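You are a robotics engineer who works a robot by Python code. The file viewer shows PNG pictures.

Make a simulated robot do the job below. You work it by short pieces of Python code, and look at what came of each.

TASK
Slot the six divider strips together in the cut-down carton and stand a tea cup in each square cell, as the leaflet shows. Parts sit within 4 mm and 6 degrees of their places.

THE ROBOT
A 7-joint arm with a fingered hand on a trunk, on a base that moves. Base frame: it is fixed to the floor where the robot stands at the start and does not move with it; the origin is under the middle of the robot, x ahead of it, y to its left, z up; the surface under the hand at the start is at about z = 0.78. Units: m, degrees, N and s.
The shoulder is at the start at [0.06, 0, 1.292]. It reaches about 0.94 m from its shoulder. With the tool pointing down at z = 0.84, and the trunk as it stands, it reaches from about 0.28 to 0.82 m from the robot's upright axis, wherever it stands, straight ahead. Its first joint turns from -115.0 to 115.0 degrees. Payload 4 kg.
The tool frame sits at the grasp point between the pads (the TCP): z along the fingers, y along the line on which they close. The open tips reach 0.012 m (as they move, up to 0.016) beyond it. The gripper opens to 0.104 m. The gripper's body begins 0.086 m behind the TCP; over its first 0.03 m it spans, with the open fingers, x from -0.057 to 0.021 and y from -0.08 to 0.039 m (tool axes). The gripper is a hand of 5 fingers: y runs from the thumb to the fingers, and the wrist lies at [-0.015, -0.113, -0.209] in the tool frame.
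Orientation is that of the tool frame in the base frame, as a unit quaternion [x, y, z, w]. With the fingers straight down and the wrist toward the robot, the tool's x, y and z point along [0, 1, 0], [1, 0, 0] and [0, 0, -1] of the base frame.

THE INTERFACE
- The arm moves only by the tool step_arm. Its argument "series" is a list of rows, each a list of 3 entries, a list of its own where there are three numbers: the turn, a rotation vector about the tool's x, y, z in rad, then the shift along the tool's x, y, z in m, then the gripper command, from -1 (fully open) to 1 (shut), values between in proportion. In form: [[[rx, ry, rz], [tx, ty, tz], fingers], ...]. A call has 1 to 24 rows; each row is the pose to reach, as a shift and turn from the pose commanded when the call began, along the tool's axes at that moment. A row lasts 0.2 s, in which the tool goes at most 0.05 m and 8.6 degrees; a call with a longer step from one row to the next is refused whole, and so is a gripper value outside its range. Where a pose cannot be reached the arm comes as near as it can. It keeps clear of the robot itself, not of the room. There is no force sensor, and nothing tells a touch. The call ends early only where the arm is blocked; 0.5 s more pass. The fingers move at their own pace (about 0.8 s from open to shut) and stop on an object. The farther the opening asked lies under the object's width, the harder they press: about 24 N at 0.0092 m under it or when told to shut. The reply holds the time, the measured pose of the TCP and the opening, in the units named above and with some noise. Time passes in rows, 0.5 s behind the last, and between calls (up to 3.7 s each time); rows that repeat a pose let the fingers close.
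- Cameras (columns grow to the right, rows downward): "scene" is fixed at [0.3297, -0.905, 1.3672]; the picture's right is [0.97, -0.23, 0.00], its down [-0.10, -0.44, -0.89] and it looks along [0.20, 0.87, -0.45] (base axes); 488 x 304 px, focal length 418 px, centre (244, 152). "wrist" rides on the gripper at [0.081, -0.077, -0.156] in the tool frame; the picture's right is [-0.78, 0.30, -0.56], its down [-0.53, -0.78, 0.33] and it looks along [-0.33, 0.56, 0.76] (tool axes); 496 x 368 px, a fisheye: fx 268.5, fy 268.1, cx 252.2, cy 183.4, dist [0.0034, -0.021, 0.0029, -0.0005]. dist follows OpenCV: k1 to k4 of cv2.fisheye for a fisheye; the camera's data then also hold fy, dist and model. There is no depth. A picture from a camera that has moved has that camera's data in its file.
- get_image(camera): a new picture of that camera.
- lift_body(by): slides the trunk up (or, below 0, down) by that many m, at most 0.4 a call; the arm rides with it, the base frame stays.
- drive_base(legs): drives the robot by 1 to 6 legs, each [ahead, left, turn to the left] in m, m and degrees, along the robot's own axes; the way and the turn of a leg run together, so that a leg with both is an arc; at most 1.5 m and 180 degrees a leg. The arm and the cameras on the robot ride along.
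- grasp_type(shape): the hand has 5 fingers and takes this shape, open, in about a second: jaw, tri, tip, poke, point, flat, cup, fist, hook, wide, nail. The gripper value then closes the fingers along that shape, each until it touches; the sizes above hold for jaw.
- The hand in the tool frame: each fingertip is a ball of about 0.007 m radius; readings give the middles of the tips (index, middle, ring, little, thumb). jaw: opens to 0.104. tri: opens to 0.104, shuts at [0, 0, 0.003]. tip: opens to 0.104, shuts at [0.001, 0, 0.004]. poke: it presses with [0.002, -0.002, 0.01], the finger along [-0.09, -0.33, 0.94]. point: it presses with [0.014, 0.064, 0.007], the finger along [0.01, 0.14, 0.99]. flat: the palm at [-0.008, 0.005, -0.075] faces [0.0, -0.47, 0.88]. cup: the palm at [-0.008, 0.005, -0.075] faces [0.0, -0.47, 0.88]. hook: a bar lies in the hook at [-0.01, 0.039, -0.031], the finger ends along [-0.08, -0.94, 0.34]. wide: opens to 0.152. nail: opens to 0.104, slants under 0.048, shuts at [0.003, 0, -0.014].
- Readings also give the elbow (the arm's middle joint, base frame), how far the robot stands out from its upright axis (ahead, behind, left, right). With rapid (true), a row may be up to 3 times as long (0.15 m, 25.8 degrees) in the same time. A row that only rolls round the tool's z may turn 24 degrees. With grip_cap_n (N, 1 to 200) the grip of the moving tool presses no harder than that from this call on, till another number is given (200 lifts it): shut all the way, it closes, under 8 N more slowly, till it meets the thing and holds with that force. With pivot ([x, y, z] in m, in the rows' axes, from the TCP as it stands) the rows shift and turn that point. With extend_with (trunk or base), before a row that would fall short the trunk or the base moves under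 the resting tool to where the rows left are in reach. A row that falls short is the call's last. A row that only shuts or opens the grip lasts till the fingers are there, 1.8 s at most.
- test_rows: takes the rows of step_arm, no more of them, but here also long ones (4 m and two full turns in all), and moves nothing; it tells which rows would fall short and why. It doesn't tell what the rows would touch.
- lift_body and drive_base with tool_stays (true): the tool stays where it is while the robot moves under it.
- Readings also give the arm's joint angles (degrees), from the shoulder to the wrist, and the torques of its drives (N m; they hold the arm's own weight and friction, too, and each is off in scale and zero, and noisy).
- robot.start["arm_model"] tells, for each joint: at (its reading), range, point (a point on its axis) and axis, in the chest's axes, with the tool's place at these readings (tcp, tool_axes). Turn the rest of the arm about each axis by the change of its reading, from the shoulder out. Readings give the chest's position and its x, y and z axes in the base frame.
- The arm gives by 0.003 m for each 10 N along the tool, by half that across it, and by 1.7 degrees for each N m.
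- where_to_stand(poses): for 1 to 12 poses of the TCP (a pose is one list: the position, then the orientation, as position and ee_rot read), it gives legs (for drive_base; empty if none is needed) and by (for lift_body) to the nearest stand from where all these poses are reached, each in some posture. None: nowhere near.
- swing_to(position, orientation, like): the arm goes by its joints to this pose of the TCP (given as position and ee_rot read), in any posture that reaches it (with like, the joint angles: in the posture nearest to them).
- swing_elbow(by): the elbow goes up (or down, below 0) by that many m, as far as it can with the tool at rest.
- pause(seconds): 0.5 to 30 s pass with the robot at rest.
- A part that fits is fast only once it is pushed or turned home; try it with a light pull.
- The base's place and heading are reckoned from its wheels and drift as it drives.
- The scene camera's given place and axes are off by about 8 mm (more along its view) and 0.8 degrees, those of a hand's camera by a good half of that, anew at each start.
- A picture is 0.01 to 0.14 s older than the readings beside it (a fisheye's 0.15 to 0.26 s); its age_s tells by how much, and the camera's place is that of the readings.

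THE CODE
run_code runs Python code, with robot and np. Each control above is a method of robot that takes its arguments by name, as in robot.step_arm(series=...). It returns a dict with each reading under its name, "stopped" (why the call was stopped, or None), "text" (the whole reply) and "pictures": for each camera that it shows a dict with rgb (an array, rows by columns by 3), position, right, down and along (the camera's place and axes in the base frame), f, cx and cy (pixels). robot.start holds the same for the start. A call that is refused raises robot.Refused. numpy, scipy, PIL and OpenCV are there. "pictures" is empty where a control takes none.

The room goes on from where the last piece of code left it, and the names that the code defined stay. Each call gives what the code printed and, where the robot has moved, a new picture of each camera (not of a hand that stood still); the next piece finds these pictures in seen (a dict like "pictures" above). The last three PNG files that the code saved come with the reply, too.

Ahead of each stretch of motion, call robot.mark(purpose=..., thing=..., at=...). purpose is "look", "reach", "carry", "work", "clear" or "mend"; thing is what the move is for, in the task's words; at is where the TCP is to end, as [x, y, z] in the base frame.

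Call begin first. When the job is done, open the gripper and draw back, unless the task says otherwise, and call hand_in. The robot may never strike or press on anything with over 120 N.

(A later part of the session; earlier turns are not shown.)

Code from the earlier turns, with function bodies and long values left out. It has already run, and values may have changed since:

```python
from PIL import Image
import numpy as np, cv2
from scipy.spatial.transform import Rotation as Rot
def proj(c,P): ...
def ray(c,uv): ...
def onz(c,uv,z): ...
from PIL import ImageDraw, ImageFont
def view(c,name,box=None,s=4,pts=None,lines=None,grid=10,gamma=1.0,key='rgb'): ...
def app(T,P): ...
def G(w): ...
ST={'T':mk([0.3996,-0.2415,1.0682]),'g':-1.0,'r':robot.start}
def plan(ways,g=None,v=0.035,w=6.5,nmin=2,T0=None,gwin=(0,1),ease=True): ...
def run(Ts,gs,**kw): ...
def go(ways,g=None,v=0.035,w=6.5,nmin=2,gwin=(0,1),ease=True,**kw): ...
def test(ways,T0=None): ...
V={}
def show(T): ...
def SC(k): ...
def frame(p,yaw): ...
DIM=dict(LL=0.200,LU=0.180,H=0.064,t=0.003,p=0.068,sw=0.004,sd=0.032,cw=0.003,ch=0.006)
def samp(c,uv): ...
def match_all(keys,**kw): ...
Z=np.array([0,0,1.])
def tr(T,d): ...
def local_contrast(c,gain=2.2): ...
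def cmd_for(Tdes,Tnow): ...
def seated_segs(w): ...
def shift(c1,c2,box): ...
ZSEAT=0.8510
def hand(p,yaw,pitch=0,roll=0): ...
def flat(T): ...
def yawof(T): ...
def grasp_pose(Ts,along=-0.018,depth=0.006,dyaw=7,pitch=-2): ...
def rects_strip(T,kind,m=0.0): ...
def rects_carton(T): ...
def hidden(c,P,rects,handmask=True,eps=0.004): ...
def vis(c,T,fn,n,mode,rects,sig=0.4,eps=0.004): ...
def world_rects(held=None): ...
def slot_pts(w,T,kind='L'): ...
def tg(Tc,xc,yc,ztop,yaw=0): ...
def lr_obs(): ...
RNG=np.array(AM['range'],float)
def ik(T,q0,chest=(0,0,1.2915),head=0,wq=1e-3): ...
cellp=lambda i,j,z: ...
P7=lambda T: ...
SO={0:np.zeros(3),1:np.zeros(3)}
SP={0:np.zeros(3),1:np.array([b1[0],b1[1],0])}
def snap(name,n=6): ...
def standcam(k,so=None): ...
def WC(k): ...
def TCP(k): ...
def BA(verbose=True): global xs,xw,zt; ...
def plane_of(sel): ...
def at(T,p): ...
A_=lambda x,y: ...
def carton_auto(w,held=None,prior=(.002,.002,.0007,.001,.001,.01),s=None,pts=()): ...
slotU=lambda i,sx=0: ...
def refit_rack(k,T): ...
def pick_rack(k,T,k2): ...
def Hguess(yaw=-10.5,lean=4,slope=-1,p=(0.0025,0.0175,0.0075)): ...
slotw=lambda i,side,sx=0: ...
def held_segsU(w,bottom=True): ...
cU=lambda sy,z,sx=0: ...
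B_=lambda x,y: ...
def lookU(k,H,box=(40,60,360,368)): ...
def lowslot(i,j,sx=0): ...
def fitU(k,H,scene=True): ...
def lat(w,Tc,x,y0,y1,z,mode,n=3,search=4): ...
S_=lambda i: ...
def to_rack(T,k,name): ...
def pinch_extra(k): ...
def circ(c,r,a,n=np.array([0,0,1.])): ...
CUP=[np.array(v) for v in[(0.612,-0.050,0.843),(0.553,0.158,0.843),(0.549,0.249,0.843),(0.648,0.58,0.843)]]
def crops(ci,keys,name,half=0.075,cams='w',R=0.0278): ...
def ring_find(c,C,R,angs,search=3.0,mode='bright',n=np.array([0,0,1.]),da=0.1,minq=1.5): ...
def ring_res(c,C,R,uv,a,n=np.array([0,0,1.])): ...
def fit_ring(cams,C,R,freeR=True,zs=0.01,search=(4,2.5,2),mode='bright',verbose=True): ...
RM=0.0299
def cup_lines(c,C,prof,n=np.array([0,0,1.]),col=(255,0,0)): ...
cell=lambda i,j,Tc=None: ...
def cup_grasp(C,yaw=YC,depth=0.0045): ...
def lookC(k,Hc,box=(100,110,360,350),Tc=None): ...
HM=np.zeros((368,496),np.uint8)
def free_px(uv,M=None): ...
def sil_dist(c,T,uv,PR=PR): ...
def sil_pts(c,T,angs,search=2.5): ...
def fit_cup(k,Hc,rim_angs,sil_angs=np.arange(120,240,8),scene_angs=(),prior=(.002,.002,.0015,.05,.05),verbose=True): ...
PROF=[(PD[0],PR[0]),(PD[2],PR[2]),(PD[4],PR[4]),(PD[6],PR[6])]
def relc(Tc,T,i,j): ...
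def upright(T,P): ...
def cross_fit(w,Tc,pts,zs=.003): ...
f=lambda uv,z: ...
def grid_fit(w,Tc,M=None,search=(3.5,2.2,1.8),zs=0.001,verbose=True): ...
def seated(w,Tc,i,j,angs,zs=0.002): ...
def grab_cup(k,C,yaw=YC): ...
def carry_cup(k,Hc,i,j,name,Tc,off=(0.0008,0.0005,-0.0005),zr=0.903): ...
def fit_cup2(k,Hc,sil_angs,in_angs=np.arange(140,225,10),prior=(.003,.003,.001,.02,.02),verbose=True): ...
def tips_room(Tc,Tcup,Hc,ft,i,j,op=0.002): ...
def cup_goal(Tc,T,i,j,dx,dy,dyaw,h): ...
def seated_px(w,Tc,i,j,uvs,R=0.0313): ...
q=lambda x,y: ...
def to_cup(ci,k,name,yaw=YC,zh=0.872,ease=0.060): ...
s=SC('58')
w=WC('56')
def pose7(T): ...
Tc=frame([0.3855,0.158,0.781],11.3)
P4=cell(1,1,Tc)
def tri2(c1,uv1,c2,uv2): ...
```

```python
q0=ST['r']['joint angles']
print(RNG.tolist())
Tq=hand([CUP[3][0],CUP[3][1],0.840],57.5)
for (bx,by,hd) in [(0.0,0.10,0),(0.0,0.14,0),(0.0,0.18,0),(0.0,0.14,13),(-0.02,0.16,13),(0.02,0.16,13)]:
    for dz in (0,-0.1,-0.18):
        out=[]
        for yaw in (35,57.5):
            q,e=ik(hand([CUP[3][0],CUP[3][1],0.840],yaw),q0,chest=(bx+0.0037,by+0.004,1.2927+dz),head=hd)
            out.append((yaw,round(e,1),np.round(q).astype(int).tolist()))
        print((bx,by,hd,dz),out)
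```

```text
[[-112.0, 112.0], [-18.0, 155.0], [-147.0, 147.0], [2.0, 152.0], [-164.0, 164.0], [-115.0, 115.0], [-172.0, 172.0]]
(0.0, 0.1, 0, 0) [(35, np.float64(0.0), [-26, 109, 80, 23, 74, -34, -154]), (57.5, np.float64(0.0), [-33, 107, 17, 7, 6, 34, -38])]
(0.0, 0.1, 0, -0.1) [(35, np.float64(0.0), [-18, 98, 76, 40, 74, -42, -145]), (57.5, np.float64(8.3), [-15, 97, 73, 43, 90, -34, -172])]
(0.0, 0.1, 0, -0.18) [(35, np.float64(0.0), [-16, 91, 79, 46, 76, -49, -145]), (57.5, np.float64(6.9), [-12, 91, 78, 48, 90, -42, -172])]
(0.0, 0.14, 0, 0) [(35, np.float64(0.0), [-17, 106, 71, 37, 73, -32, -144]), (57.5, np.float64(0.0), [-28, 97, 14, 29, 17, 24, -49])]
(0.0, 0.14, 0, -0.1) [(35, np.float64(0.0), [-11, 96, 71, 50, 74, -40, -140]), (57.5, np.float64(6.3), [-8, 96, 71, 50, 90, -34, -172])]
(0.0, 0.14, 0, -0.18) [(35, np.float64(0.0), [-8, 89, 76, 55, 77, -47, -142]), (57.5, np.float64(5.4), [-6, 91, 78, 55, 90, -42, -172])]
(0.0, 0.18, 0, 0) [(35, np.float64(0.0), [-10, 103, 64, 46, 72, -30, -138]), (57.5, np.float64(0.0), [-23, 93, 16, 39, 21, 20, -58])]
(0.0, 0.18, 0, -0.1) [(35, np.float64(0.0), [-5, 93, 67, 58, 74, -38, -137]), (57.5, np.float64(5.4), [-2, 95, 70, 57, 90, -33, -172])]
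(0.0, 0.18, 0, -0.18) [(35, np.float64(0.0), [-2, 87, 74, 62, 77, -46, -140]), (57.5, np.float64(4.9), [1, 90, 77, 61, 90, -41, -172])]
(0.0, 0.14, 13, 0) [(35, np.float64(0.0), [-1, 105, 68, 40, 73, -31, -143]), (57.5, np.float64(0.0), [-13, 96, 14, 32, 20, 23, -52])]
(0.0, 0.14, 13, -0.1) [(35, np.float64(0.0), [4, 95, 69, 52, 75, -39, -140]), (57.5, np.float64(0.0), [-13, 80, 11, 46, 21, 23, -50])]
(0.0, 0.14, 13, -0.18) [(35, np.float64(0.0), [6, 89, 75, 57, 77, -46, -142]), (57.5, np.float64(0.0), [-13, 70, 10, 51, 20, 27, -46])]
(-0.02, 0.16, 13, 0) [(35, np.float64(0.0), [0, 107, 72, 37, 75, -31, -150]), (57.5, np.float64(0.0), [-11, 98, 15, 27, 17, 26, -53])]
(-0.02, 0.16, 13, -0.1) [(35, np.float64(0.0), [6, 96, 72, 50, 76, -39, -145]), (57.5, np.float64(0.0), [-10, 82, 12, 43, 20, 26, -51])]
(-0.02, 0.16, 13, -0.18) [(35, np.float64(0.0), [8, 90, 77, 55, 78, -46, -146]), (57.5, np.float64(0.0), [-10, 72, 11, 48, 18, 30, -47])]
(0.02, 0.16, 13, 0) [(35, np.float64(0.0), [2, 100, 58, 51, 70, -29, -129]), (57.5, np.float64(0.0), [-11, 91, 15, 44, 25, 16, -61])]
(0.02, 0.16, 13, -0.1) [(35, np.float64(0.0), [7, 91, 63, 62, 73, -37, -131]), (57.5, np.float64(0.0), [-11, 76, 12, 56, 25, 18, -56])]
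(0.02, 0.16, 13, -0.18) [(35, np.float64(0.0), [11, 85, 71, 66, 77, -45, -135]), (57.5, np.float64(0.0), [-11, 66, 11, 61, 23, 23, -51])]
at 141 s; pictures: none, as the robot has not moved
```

```python
s=SC('58')
for uv in [(252,147),(331,215)]: print('leaflet foot',np.round(onz(s,uv,0.781),3))
b0=np.array([0.0184,-0.2575]); b1=np.array([0.01,0.14]); dsh=np.r_[b0-b1,0]
T0=ST['T'].copy()
Tpre=hand([0.53,0.135,0.925],48)
W_=[tr(T0,0.034*Z),Tpre]
after=[hand([CUP[3][0],CUP[3][1],0.872],38),hand([CUP[3][0],CUP[3][1],0.84],38),hand([CUP[3][0]-0.01,CUP[3][1]-0.01,0.92],38),hand([0.53,0.39,0.94],47),hand([P4[0],P4[1],0.93],56.5),hand([P4[0],P4[1],0.857],56.5),hand([P4[0],P4[1],0.93],56.5)]
r=test(W_+[tr(T,dsh) for T in after])
q=np.array(q0,float)
K=[T0]+W_+[tr(T,dsh) for T in after]
for A,B in zip(K[:-1],K[1:]):
    Ts,_=plan([B],T0=A,v=0.03)
    for T in Ts: q,e=ik(T,q,chest=(0.0221,-0.2534,1.2927),head=-0.4,wq=1e-2)
    print(np.round(B[:3,3]-dsh,3),round(e,2),np.round(q).astype(int).tolist())
```

```text
leaflet foot [0.649 0.269 0.781]
leaflet foot [ 0.738 -0.142  0.781]
every row is in reach
fingertips at the last pose, as now bent (base frame): [[0.442, -0.17, 0.925], [0.429, -0.206, 0.988], [0.44, -0.218, 0.994], [0.451, -0.224, 1.0], [0.401, -0.233, 0.926]]
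[0.337 0.585 0.891] 0.01 [-16, 85, 51, 101, 36, -42, -83]
[0.522 0.532 0.925] 0.01 [-10, 75, 41, 87, 57, -21, -99]
[0.651 0.579 0.872] 0.04 [-19, 94, 46, 45, 95, -24, -141]
[0.651 0.579 0.84 ] 0.03 [-20, 98, 47, 40, 95, -23, -144]
[0.641 0.569 0.92 ] 0.01 [-15, 86, 45, 56, 93, -25, -135]
[0.53 0.39 0.94] 0.0 [16, 74, 48, 101, 49, -21, -107]
[0.413 0.2   0.93 ] 0.0 [52, 72, 43, 123, 26, -9, -118]
[0.413 0.2   0.857] 0.01 [52, 86, 40, 116, 20, -12, -122]
[0.413 0.2   0.93 ] 0.01 [52, 72, 43, 123, 26, -9, -118]
at 141 s; pictures: scene, wrist
```

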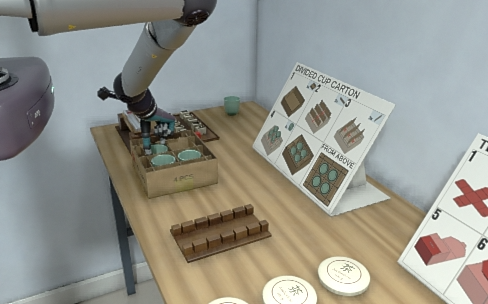

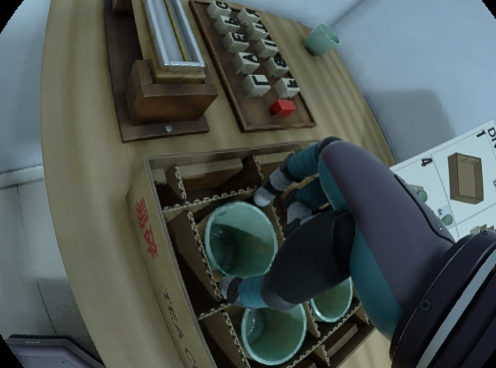

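```python
T0=ST['T'].copy(); Tpre=hand([0.53,0.135,0.922],48); d=Tpre[:3,3]-T0[:3,3]; d[2]=0
robot.mark(purpose='reach',thing='fourth tea cup',at=[float(CUP[3][0]),float(CUP[3][1]),0.841])
ways=[tr(T0,0.016*Z),hand(T0[:3,3]+0.12*d+0.038*Z,56),hand(T0[:3,3]+0.55*d+0.058*Z,52),Tpre]
Ts,gs=plan(ways,v=0.03); n=len(Ts); Ts=[T0]+Ts
gs=[G(0.060)]*5+list(np.linspace(G(0.060),G(0.084),n-3)[1:])
print(len(Ts),len(gs),[np.round(T[:3,3],3).tolist() for T in Ts])
r=run(Ts,gs)
k='59'; w,s=snap(k); match_all(['w'+k]); BA(False); w,s=WC(k),SC(k); print(show(TCP(k)),'|',show(ST['T']))
Tg59=grid_fit(w,Tc,HM,zs=0.002)
view(local_contrast(w,1.5),'a.png',(0,130,260,368),6)
```

```text
11 11 [[0.346, 0.187, 0.857], [0.346, 0.187, 0.863], [0.348, 0.187, 0.88], [0.37, 0.18, 0.896], [0.397, 0.173, 0.906], [0.424, 0.165, 0.912], [0.452, 0.157, 0.916], [0.481, 0.149, 0.919], [0.507, 0.141, 0.921], [0.524, 0.137, 0.922], [0.53, 0.135, 0.922]]
t 143.7 pos [0.5308, 0.134, 0.9192] err(base mm) [ 0.8 -1.  -2.8] rot err(tool deg) [-0.02  0.26 -0.27] gap 0.0838 stopped None
   q [-9.2, 75.7, 41.4, 86.3, 57.0, -20.9, -99.3] tau [-0.49, -19.28, 6.6, -2.32, -0.02, 0.0, 0.09] elbow [0.4143, -0.2043, 1.3808] chest z 1.2922
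w59 44; 
[0.5302 0.1365 0.9193] yaw,pitch,roll [48.19 -0.01  0.25] | [0.53  0.135 0.922] yaw,pitch,roll [48.  0.  0.]
grid [0.3883 0.1584 0.7819] yaw, lean(about y), slope(about x) [11.07  0.    0.  ]
    L-1 [(-57, 0.5)]
    L0 [(-84, -0.8), (-57, -0.5), (-43, -0.2), (-28, -0.2), (-14, -0.2), (14, -0.1), (28, -0.1), (43, 0.1), (57, 0.1), (84, 0.2)]
    L1 [(-84, -0.4), (-57, -0.3), (-43, 0.1), (-28, 0.1), (-14, 0.2), (14, -0.1), (28, 0.2), (43, 0.3), (57, 0.4), (84, 0.5)]
    U-1 [(-43, -0.9), (-28, -0.6), (-14, -0.4), (14, -0.1), (28, -0.2), (43, 0.3), (57, 0.5), (84, 0.3)]
    U0 [(-28, -0.5), (-14, 0.0), (14, 0.0), (28, 0.2), (43, 0.5), (57, 0.9), (84, 0.8)]
    U1 [(14, -0.4), (28, -0.3), (43, -0.2), (57, 0.3), (84, -0.2)]
at 144 s; pictures: scene, wrist, a.png
```

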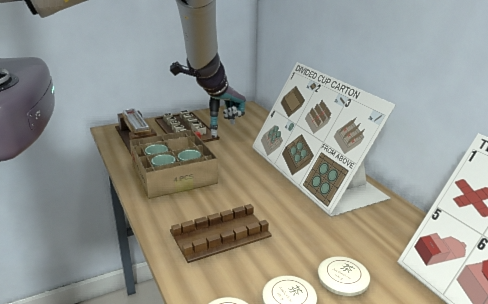

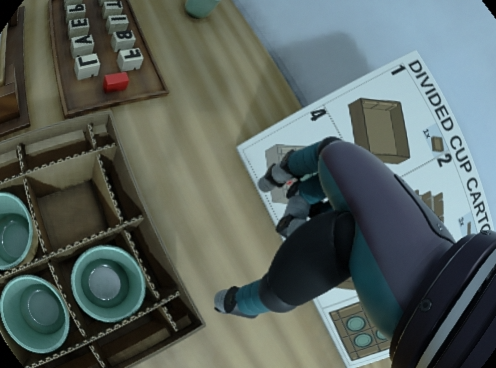

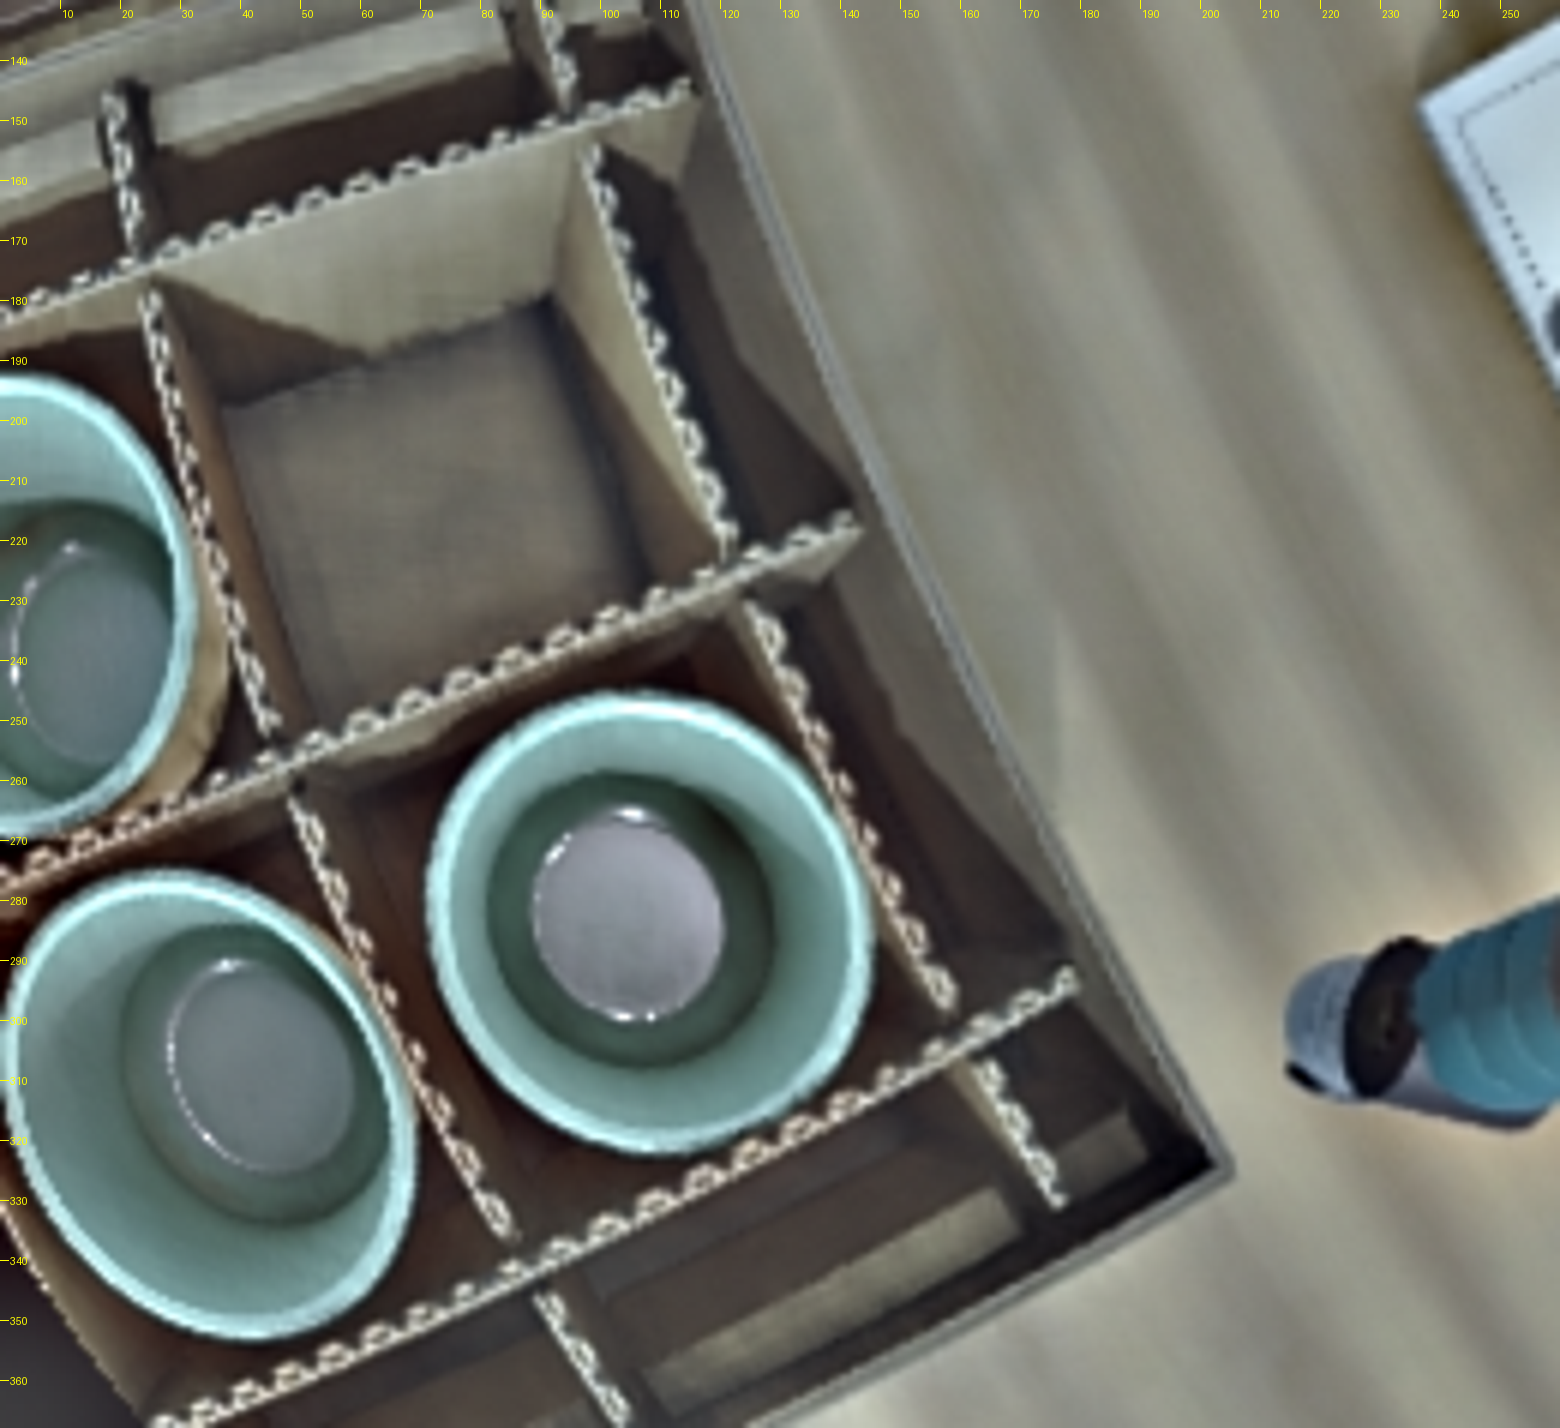

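```python
w=WC('59')
for (i,j) in [(1,-1),(-1,-1),(-1,1)]:
    C0=cell(i,j,Tg59); C0[2]=0.8465
    angs=np.arange(0,360,12.); P=C0+RM*np.c_[np.cos(np.radians(angs)),np.sin(np.radians(angs)),0*angs]; uv=proj(w,P)
    ok=(uv[:,0]>5)&(uv[:,1]<362)
    seated(w,Tg59,i,j,angs[ok])
```

```text
[0.4326 0.1271 0.8465 0.0299] sd [0.11 0.11 0.66 0.05] n 30 rms px [0.49]
(1, -1) rim off the cell centre, and under the strip tops, mm [ 1.9 -3.6 -5.4]
[0.3611 0.1144 0.8469 0.0299] sd [0.2  0.09 0.61 0.05] n 24 rms px [0.33]
(-1, -1) rim off the cell centre, and under the strip tops, mm [ 0.3 -2.4 -5. ]
[0.3459 0.1848 0.8455 0.0299] sd [0.39 0.57 2.16 0.05] n 13 rms px [0.46]
(-1, 1) rim off the cell centre, and under the strip tops, mm [-1.  -1.5 -6.4]
at 144 s; pictures: none, as the robot has not moved
```

```python
import cv2
def rect(w,Tc,z,x0,x1,y0,y1,res=0.0001):
    xs_=np.arange(x0,x1,res); ys_=np.arange(y1,y0,-res); X,Y=np.meshgrid(xs_,ys_)
    P=app(Tc,np.c_[X.ravel(),Y.ravel(),np.full(X.size,z-Tc[2,3])]); uv=proj(w,P).astype(np.float32)
    return cv2.remap(w['rgb'],uv[:,0].reshape(X.shape)+OFFPX,uv[:,1].reshape(X.shape)+OFFPX,cv2.INTER_CUBIC)
```

```text
at 144 s; pictures: none, as the robot has not moved
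```

```python
def rectf(w,Tc,z,x0,x1,y0,y1,res=0.0001):
    xs_=np.arange(x0,x1,res); ys_=np.arange(y1,y0,-res); X,Y=np.meshgrid(xs_,ys_)
    P=app(Tc,np.c_[X.ravel(),Y.ravel(),np.full(X.size,z-Tc[2,3])]); uv=proj(w,P)
    return samp(w,uv.reshape(X.shape+(2,))),xs_,ys_
img,xs_,ys_=rectf(w,Tg59,Tg59[2,3]+0.07,-0.012,0.083,-0.083,0.012,res=0.00007)
im=Image.fromarray(np.clip(255*(np.clip(img,0,255)/img.max())**0.7,0,255).astype(np.uint8)); d=ImageDraw.Draw(im)
for v in np.arange(-0.01,0.0831,0.005):
    X=(v-xs_[0])/0.00007; d.line([(X,0),(X,12)],fill=(255,255,0)); d.text((X+2,12),str(int(round(v*1000))),fill=(255,255,0))
for v in np.arange(-0.08,0.0121,0.005):
    Y=(ys_[0]-v)/0.00007; d.line([(0,Y),(12,Y)],fill=(255,255,0)); d.text((14,Y-5),str(int(round(v*1000))),fill=(255,255,0))
im.save('a.png')
print(np.round(app(np.linalg.inv(Tg59),w['position'])*1000,1))
```

```text
[[ 24.8 -30.9 292.8]]
at 144 s; pictures: a.png
```

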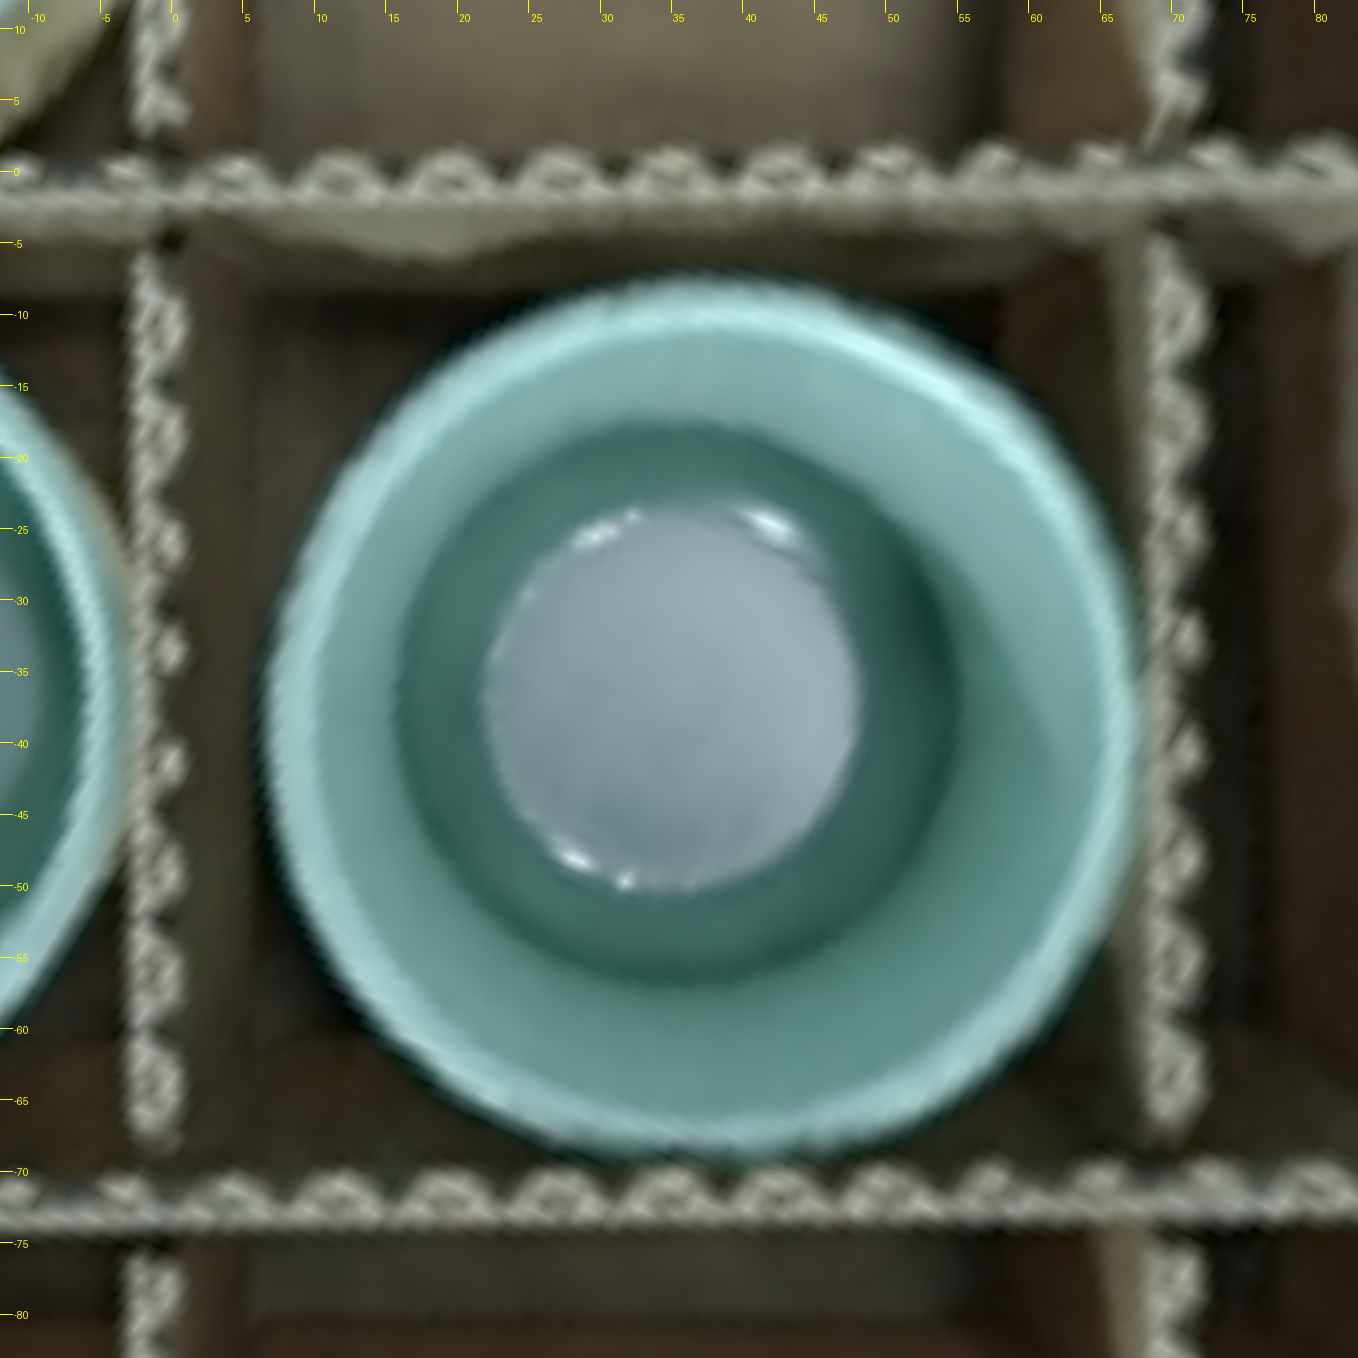

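```python
print(DIM, ZSEAT)
def rect_png(w,Tc,z,x0,x1,y0,y1,name,res,tick=0.01,gam=0.7):
    img,xs_,ys_=rectf(w,Tc,z,x0,x1,y0,y1,res=res)
    im=Image.fromarray(np.clip(255*(np.clip(img,0,255)/img.max())**gam,0,255).astype(np.uint8)); d=ImageDraw.Draw(im)
    for v in np.arange(np.ceil(x0/tick)*tick,x1,tick):
        X=(v-xs_[0])/res; d.line([(X,0),(X,12)],fill=(255,255,0)); d.text((X+2,12),str(int(round(v*1000))),fill=(255,255,0))
    for v in np.arange(np.ceil(y0/tick)*tick,y1,tick):
        Y=(ys_[0]-v)/res; d.line([(0,Y),(12,Y)],fill=(255,255,0)); d.text((14,Y-5),str(int(round(v*1000))),fill=(255,255,0))
    im.save(name)
rect_png(w,Tg59,Tg59[2,3]+0.07,-0.11,0.11,-0.12,0.12,'a.png',0.00016)
```

```text
{'LL': 0.2023, 'LU': 0.183, 'H': 0.0655, 't': 0.003, 'p': 0.0711, 'sw': 0.0037, 'sd': 0.033, 'cw': 0.003, 'ch': 0.006, 'A': 0.19065330398550145, 'B': 0.2113386771046192, 'Hc': 0.0765, 'tw': 0.003047018554674632, 'tf': 0.0031832372744346597, 'dl': 0.008502888651594476, 'hl': 0.06001185022309996, 'fw': 0.00969052208339015} 0.851
at 144 s; pictures: a.png
```

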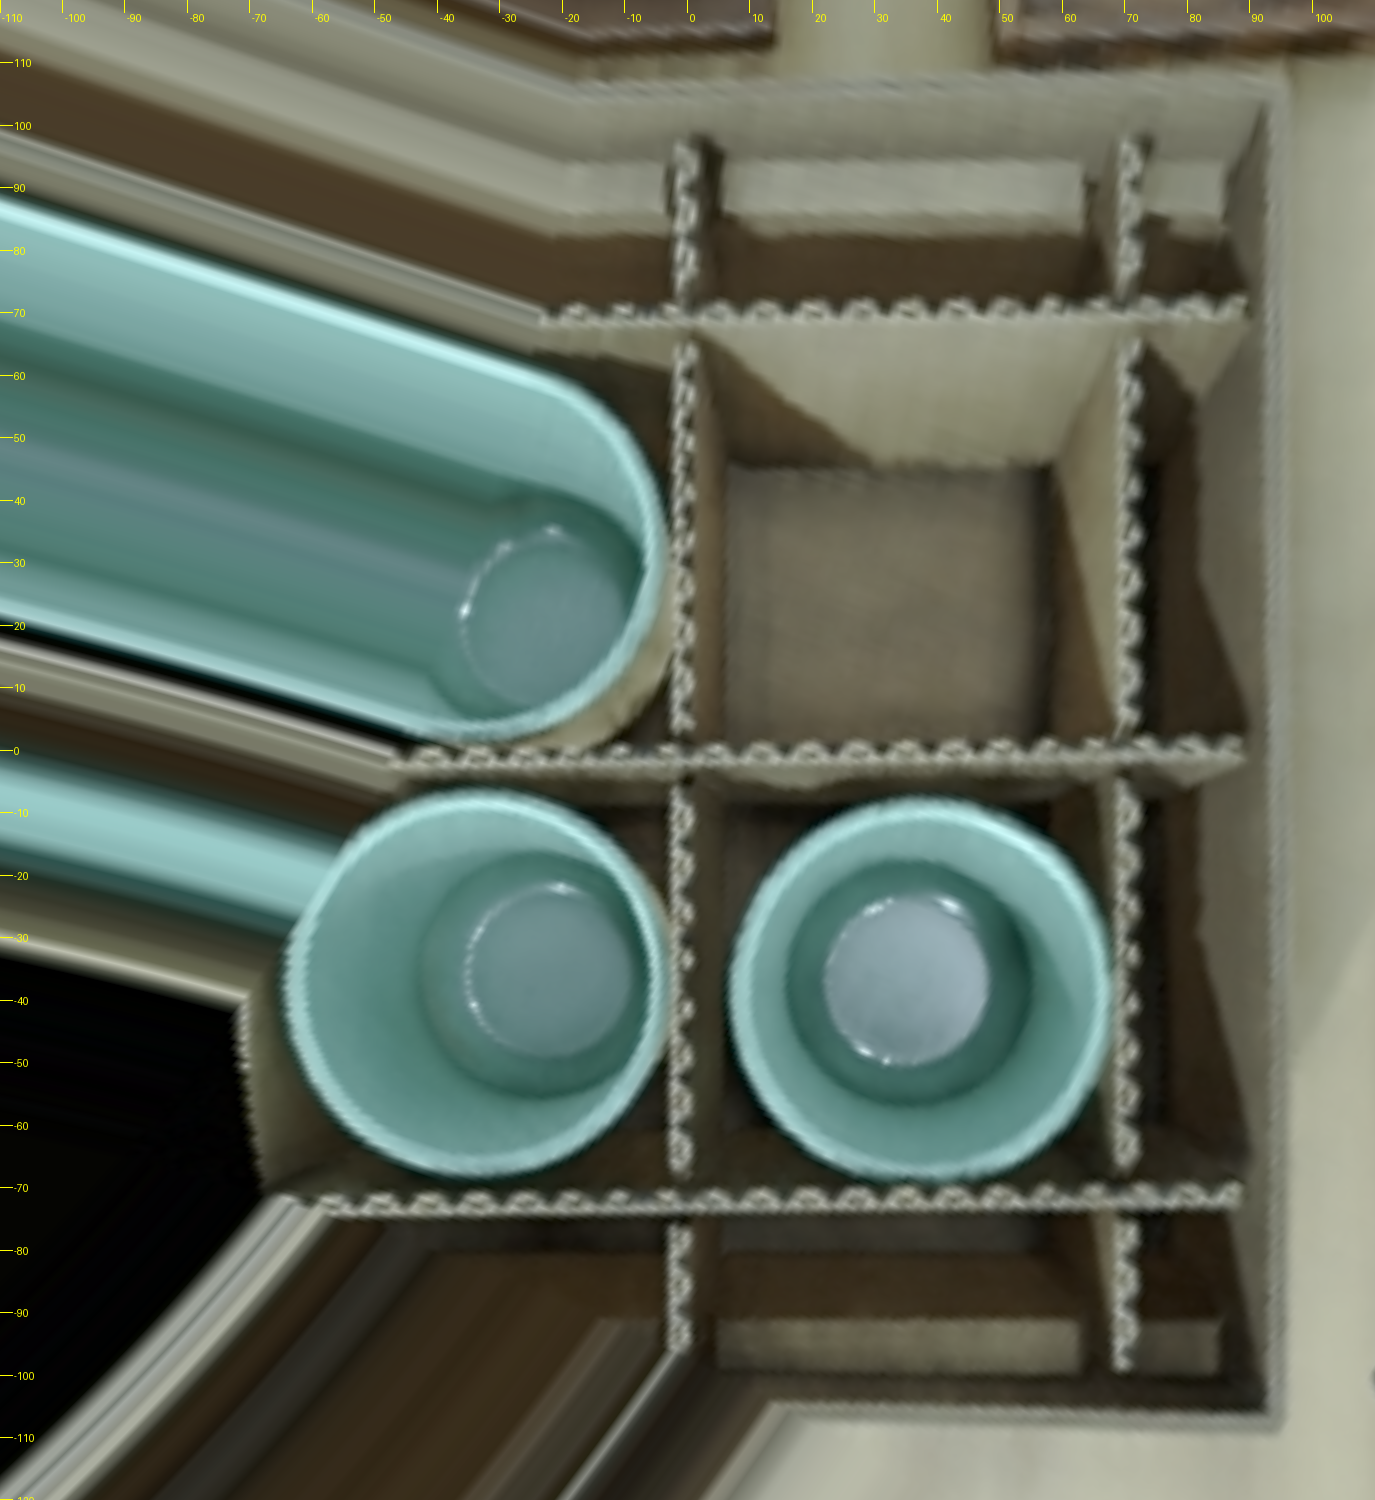

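```python
robot.mark(purpose='reach',thing='fourth tea cup',at=[float(CUP[3][0]),float(CUP[3][1]),0.841])
b0=ST['r']['robot x, y, heading']
r=robot.drive_base(legs=[[-0.011,0.397,0.0]]); print(r['text'])
b1=r['robot x, y, heading']
Fb=lambda b:frame([b[0],b[1],0],b[2])
ST['T']=Fb(b1)@np.linalg.inv(Fb(b0))@ST['T']; ST['r']=r
SO[2]=np.zeros(3); SP[2]=np.array([b1[0],b1[1],0.]); ST['stand']=2
print(show(ST['T']))
k='60'; w,s=snap(k); match_all(['w'+k],sr=0.015); BA(); print(show(TCP(k)))
```

```text
clock: 146.7
position: [0.5202, 0.5349, 0.92]
ee_rot: [0.359, 0.933, 0.001, 0.0]
finger_gap: 0.0838
shape: tip
fingertips: [[-0.0002, 0.0489, 0.0038], [-0.0086, -0.0039, -0.0468], [-0.0253, -0.0069, -0.0559], [-0.0358, -0.0075, -0.0623], [0.0005, -0.0505, 0.0027]]
joint angles: [-9.2, 75.7, 41.4, 86.3, 56.9, -21.0, -99.2]
joint torques: [-0.62, -19.63, 6.17, -2.22, 0.05, 0.06, 0.05]
elbow: [0.4028, 0.1958, 1.3803]
trunk travel left (down, up): [-0.872, 0.118]
robot x, y, heading: [0.0085, 0.1463, -0.8]
stands out: [0.571, 0.276, 0.444, 0.276]
chest position: [0.0112, 0.148, 1.2919]
chest axes: [[1.0, -0.0084, -0.0018], [0.0084, 1.0, -0.0017], [0.0019, 0.0017, 1.0]]
[0.5228 0.5352 0.922 ] yaw,pitch,roll [47.6  0.   0. ]
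w60 3; 
scene [-0.02  0.79  0.13 -2.43 -3.49 -1.11] wrist [ 0.26  0.16 -0.14 -1.06  0.46  0.62] sd [0.03 0.03 0.03 0.28 0.28 0.43] table 0.7821 stands {1: array([-0.96,  2.36, -0.09]), 2: array([ 4.41, -1.16, -0.07])} n>3 26 5797
[0.5266 0.5322 0.9194] yaw,pitch,roll [47.96  0.01  0.13]
at 147 s; pictures: scene, wrist
```

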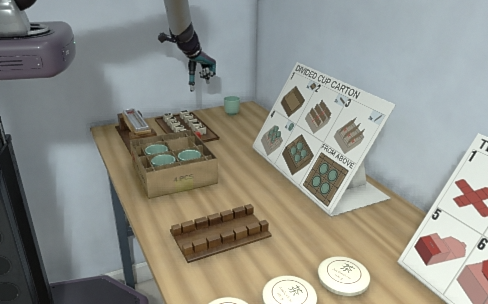

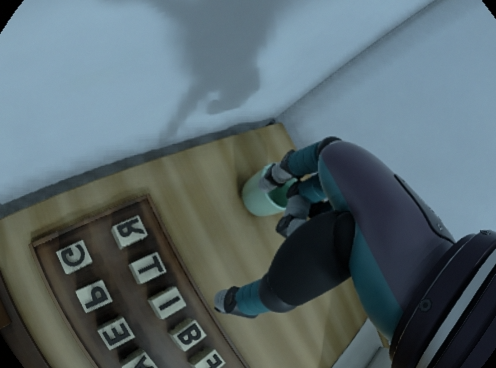

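```python
ST['T']=TCP('60')@np.linalg.inv(TCP('59'))@Tpre; print(show(ST['T']))
w,s=WC('60'),SC('60')
view(local_contrast(w,1.5),'a.png',(190,110,340,260),9,lines=cup_lines(w,CUP[3],PROF))
ft=app(TCP('60'),np.array(V['60']['r']['fingertips'])[[0,4]])
view(local_contrast(s,1.5),'b.png',(160,40,270,130),12,lines=cup_lines(s,CUP[3],PROF),pts=proj(s,ft))
for uv in [(276,122),(150,153),(0,208)]: print('table back edge',np.round(onz(w,uv,0.782),3))
```

```text
[0.5263 0.5308 0.9221] yaw,pitch,roll [47.78  0.02 -0.12]
table back edge [0.748 0.707 0.782]
table back edge [0.515 0.661 0.782]
table back edge [0.325 0.618 0.782]
at 147 s; pictures: a.png, b.png
```

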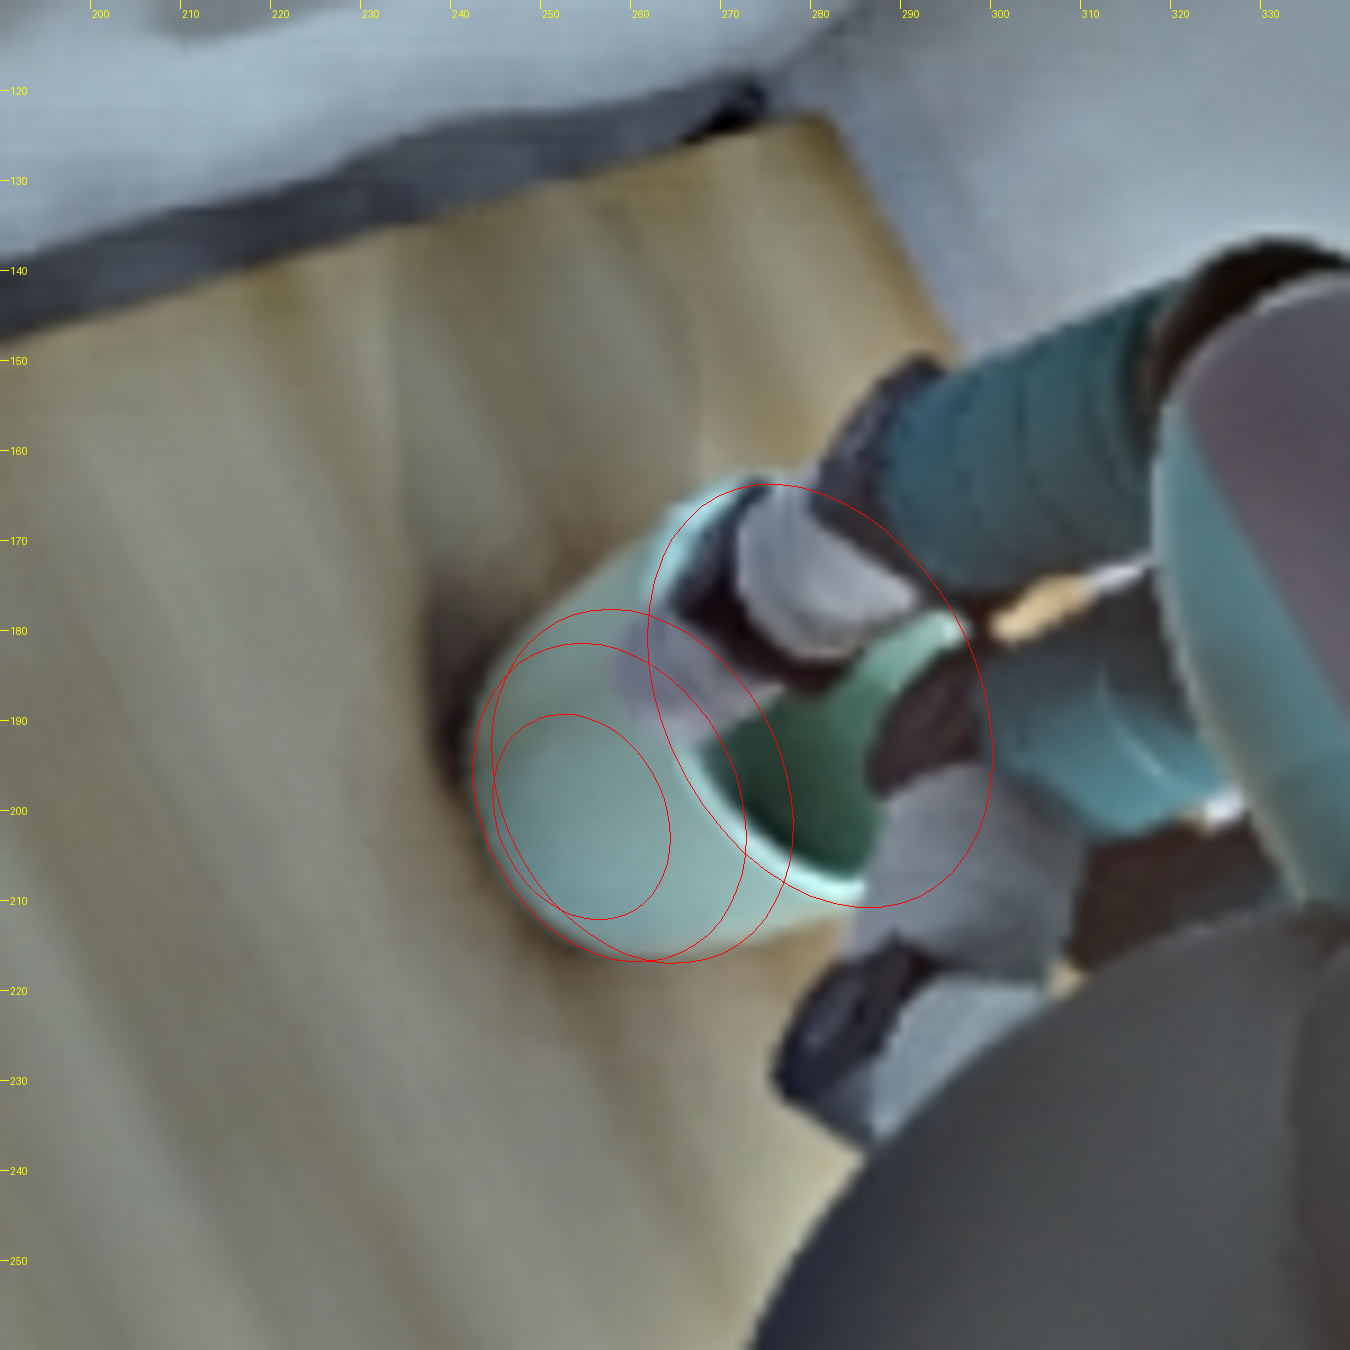

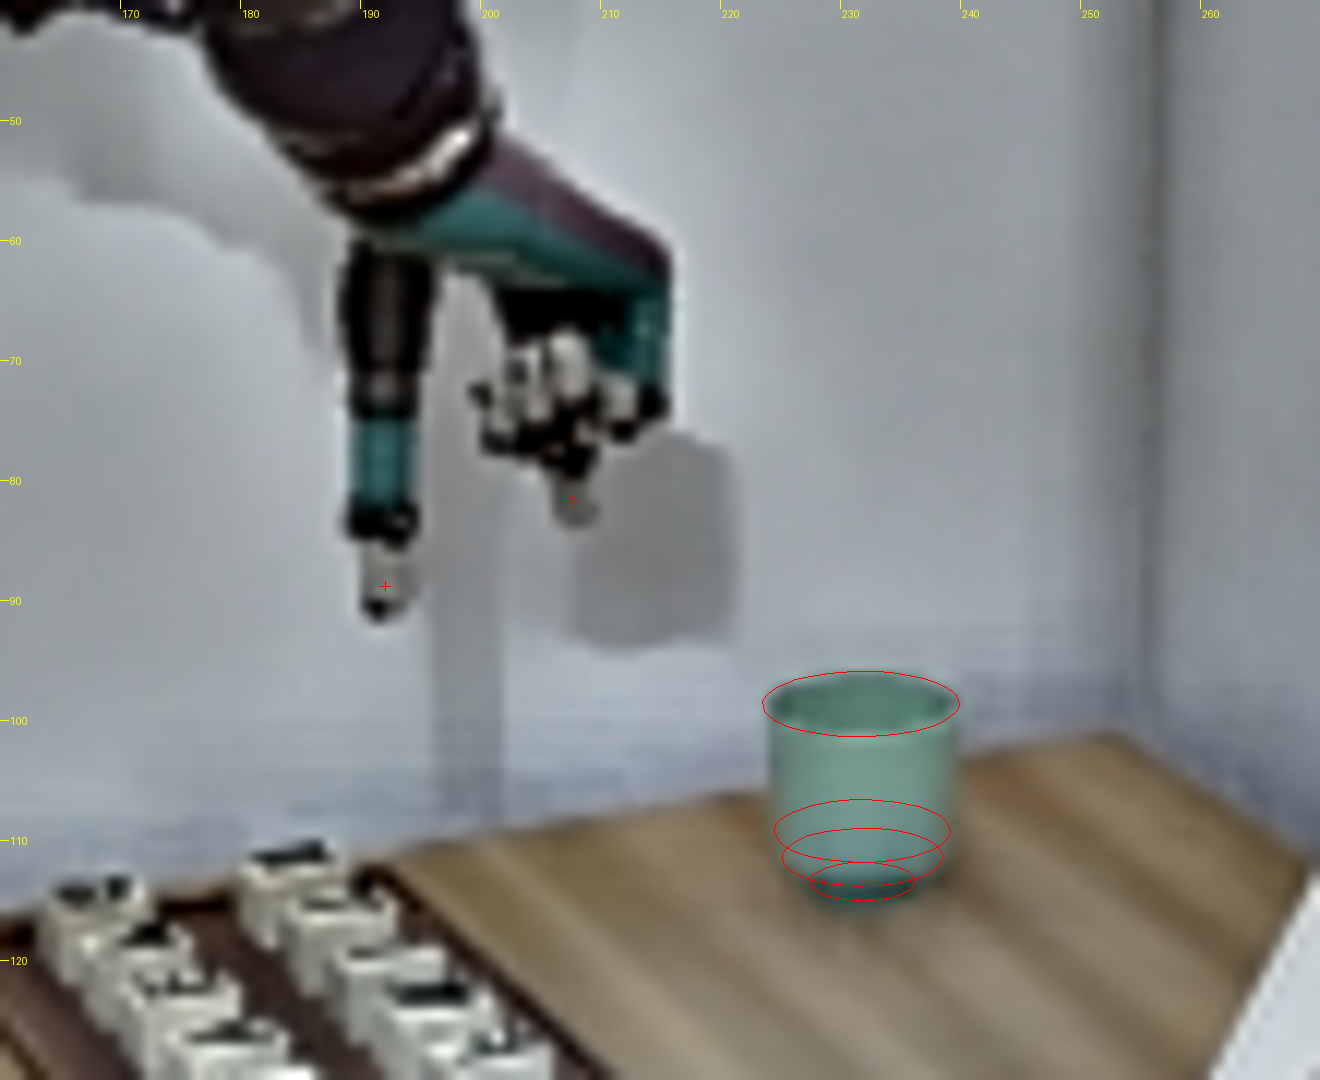

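```python
Y4=38.0
T0=ST['T'].copy(); Th=hand([CUP[3][0],CUP[3][1],0.873],Y4); d=Th[:3,3]-T0[:3,3]
r=go([hand(T0[:3,3]+d*[0.7,0.7,0.45],41),Th],g=G(0.084),v=0.03)
k='61'; w,s=snap(k); match_all(['w'+k]); BA(False); w,s=WC(k),SC(k); print(show(TCP(k)),'|',show(ST['T']))
C4,_=fit_ring([w],CUP[3],RM,freeR=False,zs=0.001)
view(local_contrast(w,1.5),'a.png',(120,130,340,350),6.5,lines=cup_lines(w,C4,PROF))
```

```text
t 148.6 pos [0.6471, 0.5817, 0.8698] err(base mm) [-4.2  3.2 -3.2] rot err(tool deg) [ 0.05  0.36 -0.3 ] gap 0.0838 stopped None
   q [-19.7, 92.4, 42.3, 45.8, 99.2, -22.2, -141.5] tau [-1.29, -24.48, 4.59, -3.39, 0.13, 0.69, 0.07] elbow [0.4003, 0.2624, 1.2768] chest z 1.2921
w61 0; 
[0.6525 0.5797 0.8703] yaw,pitch,roll [38.13 -0.01  0.26] | [0.6513 0.5785 0.873 ] yaw,pitch,roll [38.  0.  0.]
[0.6517 0.5769 0.84   0.0299] sd [0.29 0.1  0.47 0.05] n 24 rms px [0.41]
at 149 s; pictures: scene, wrist, a.png
```

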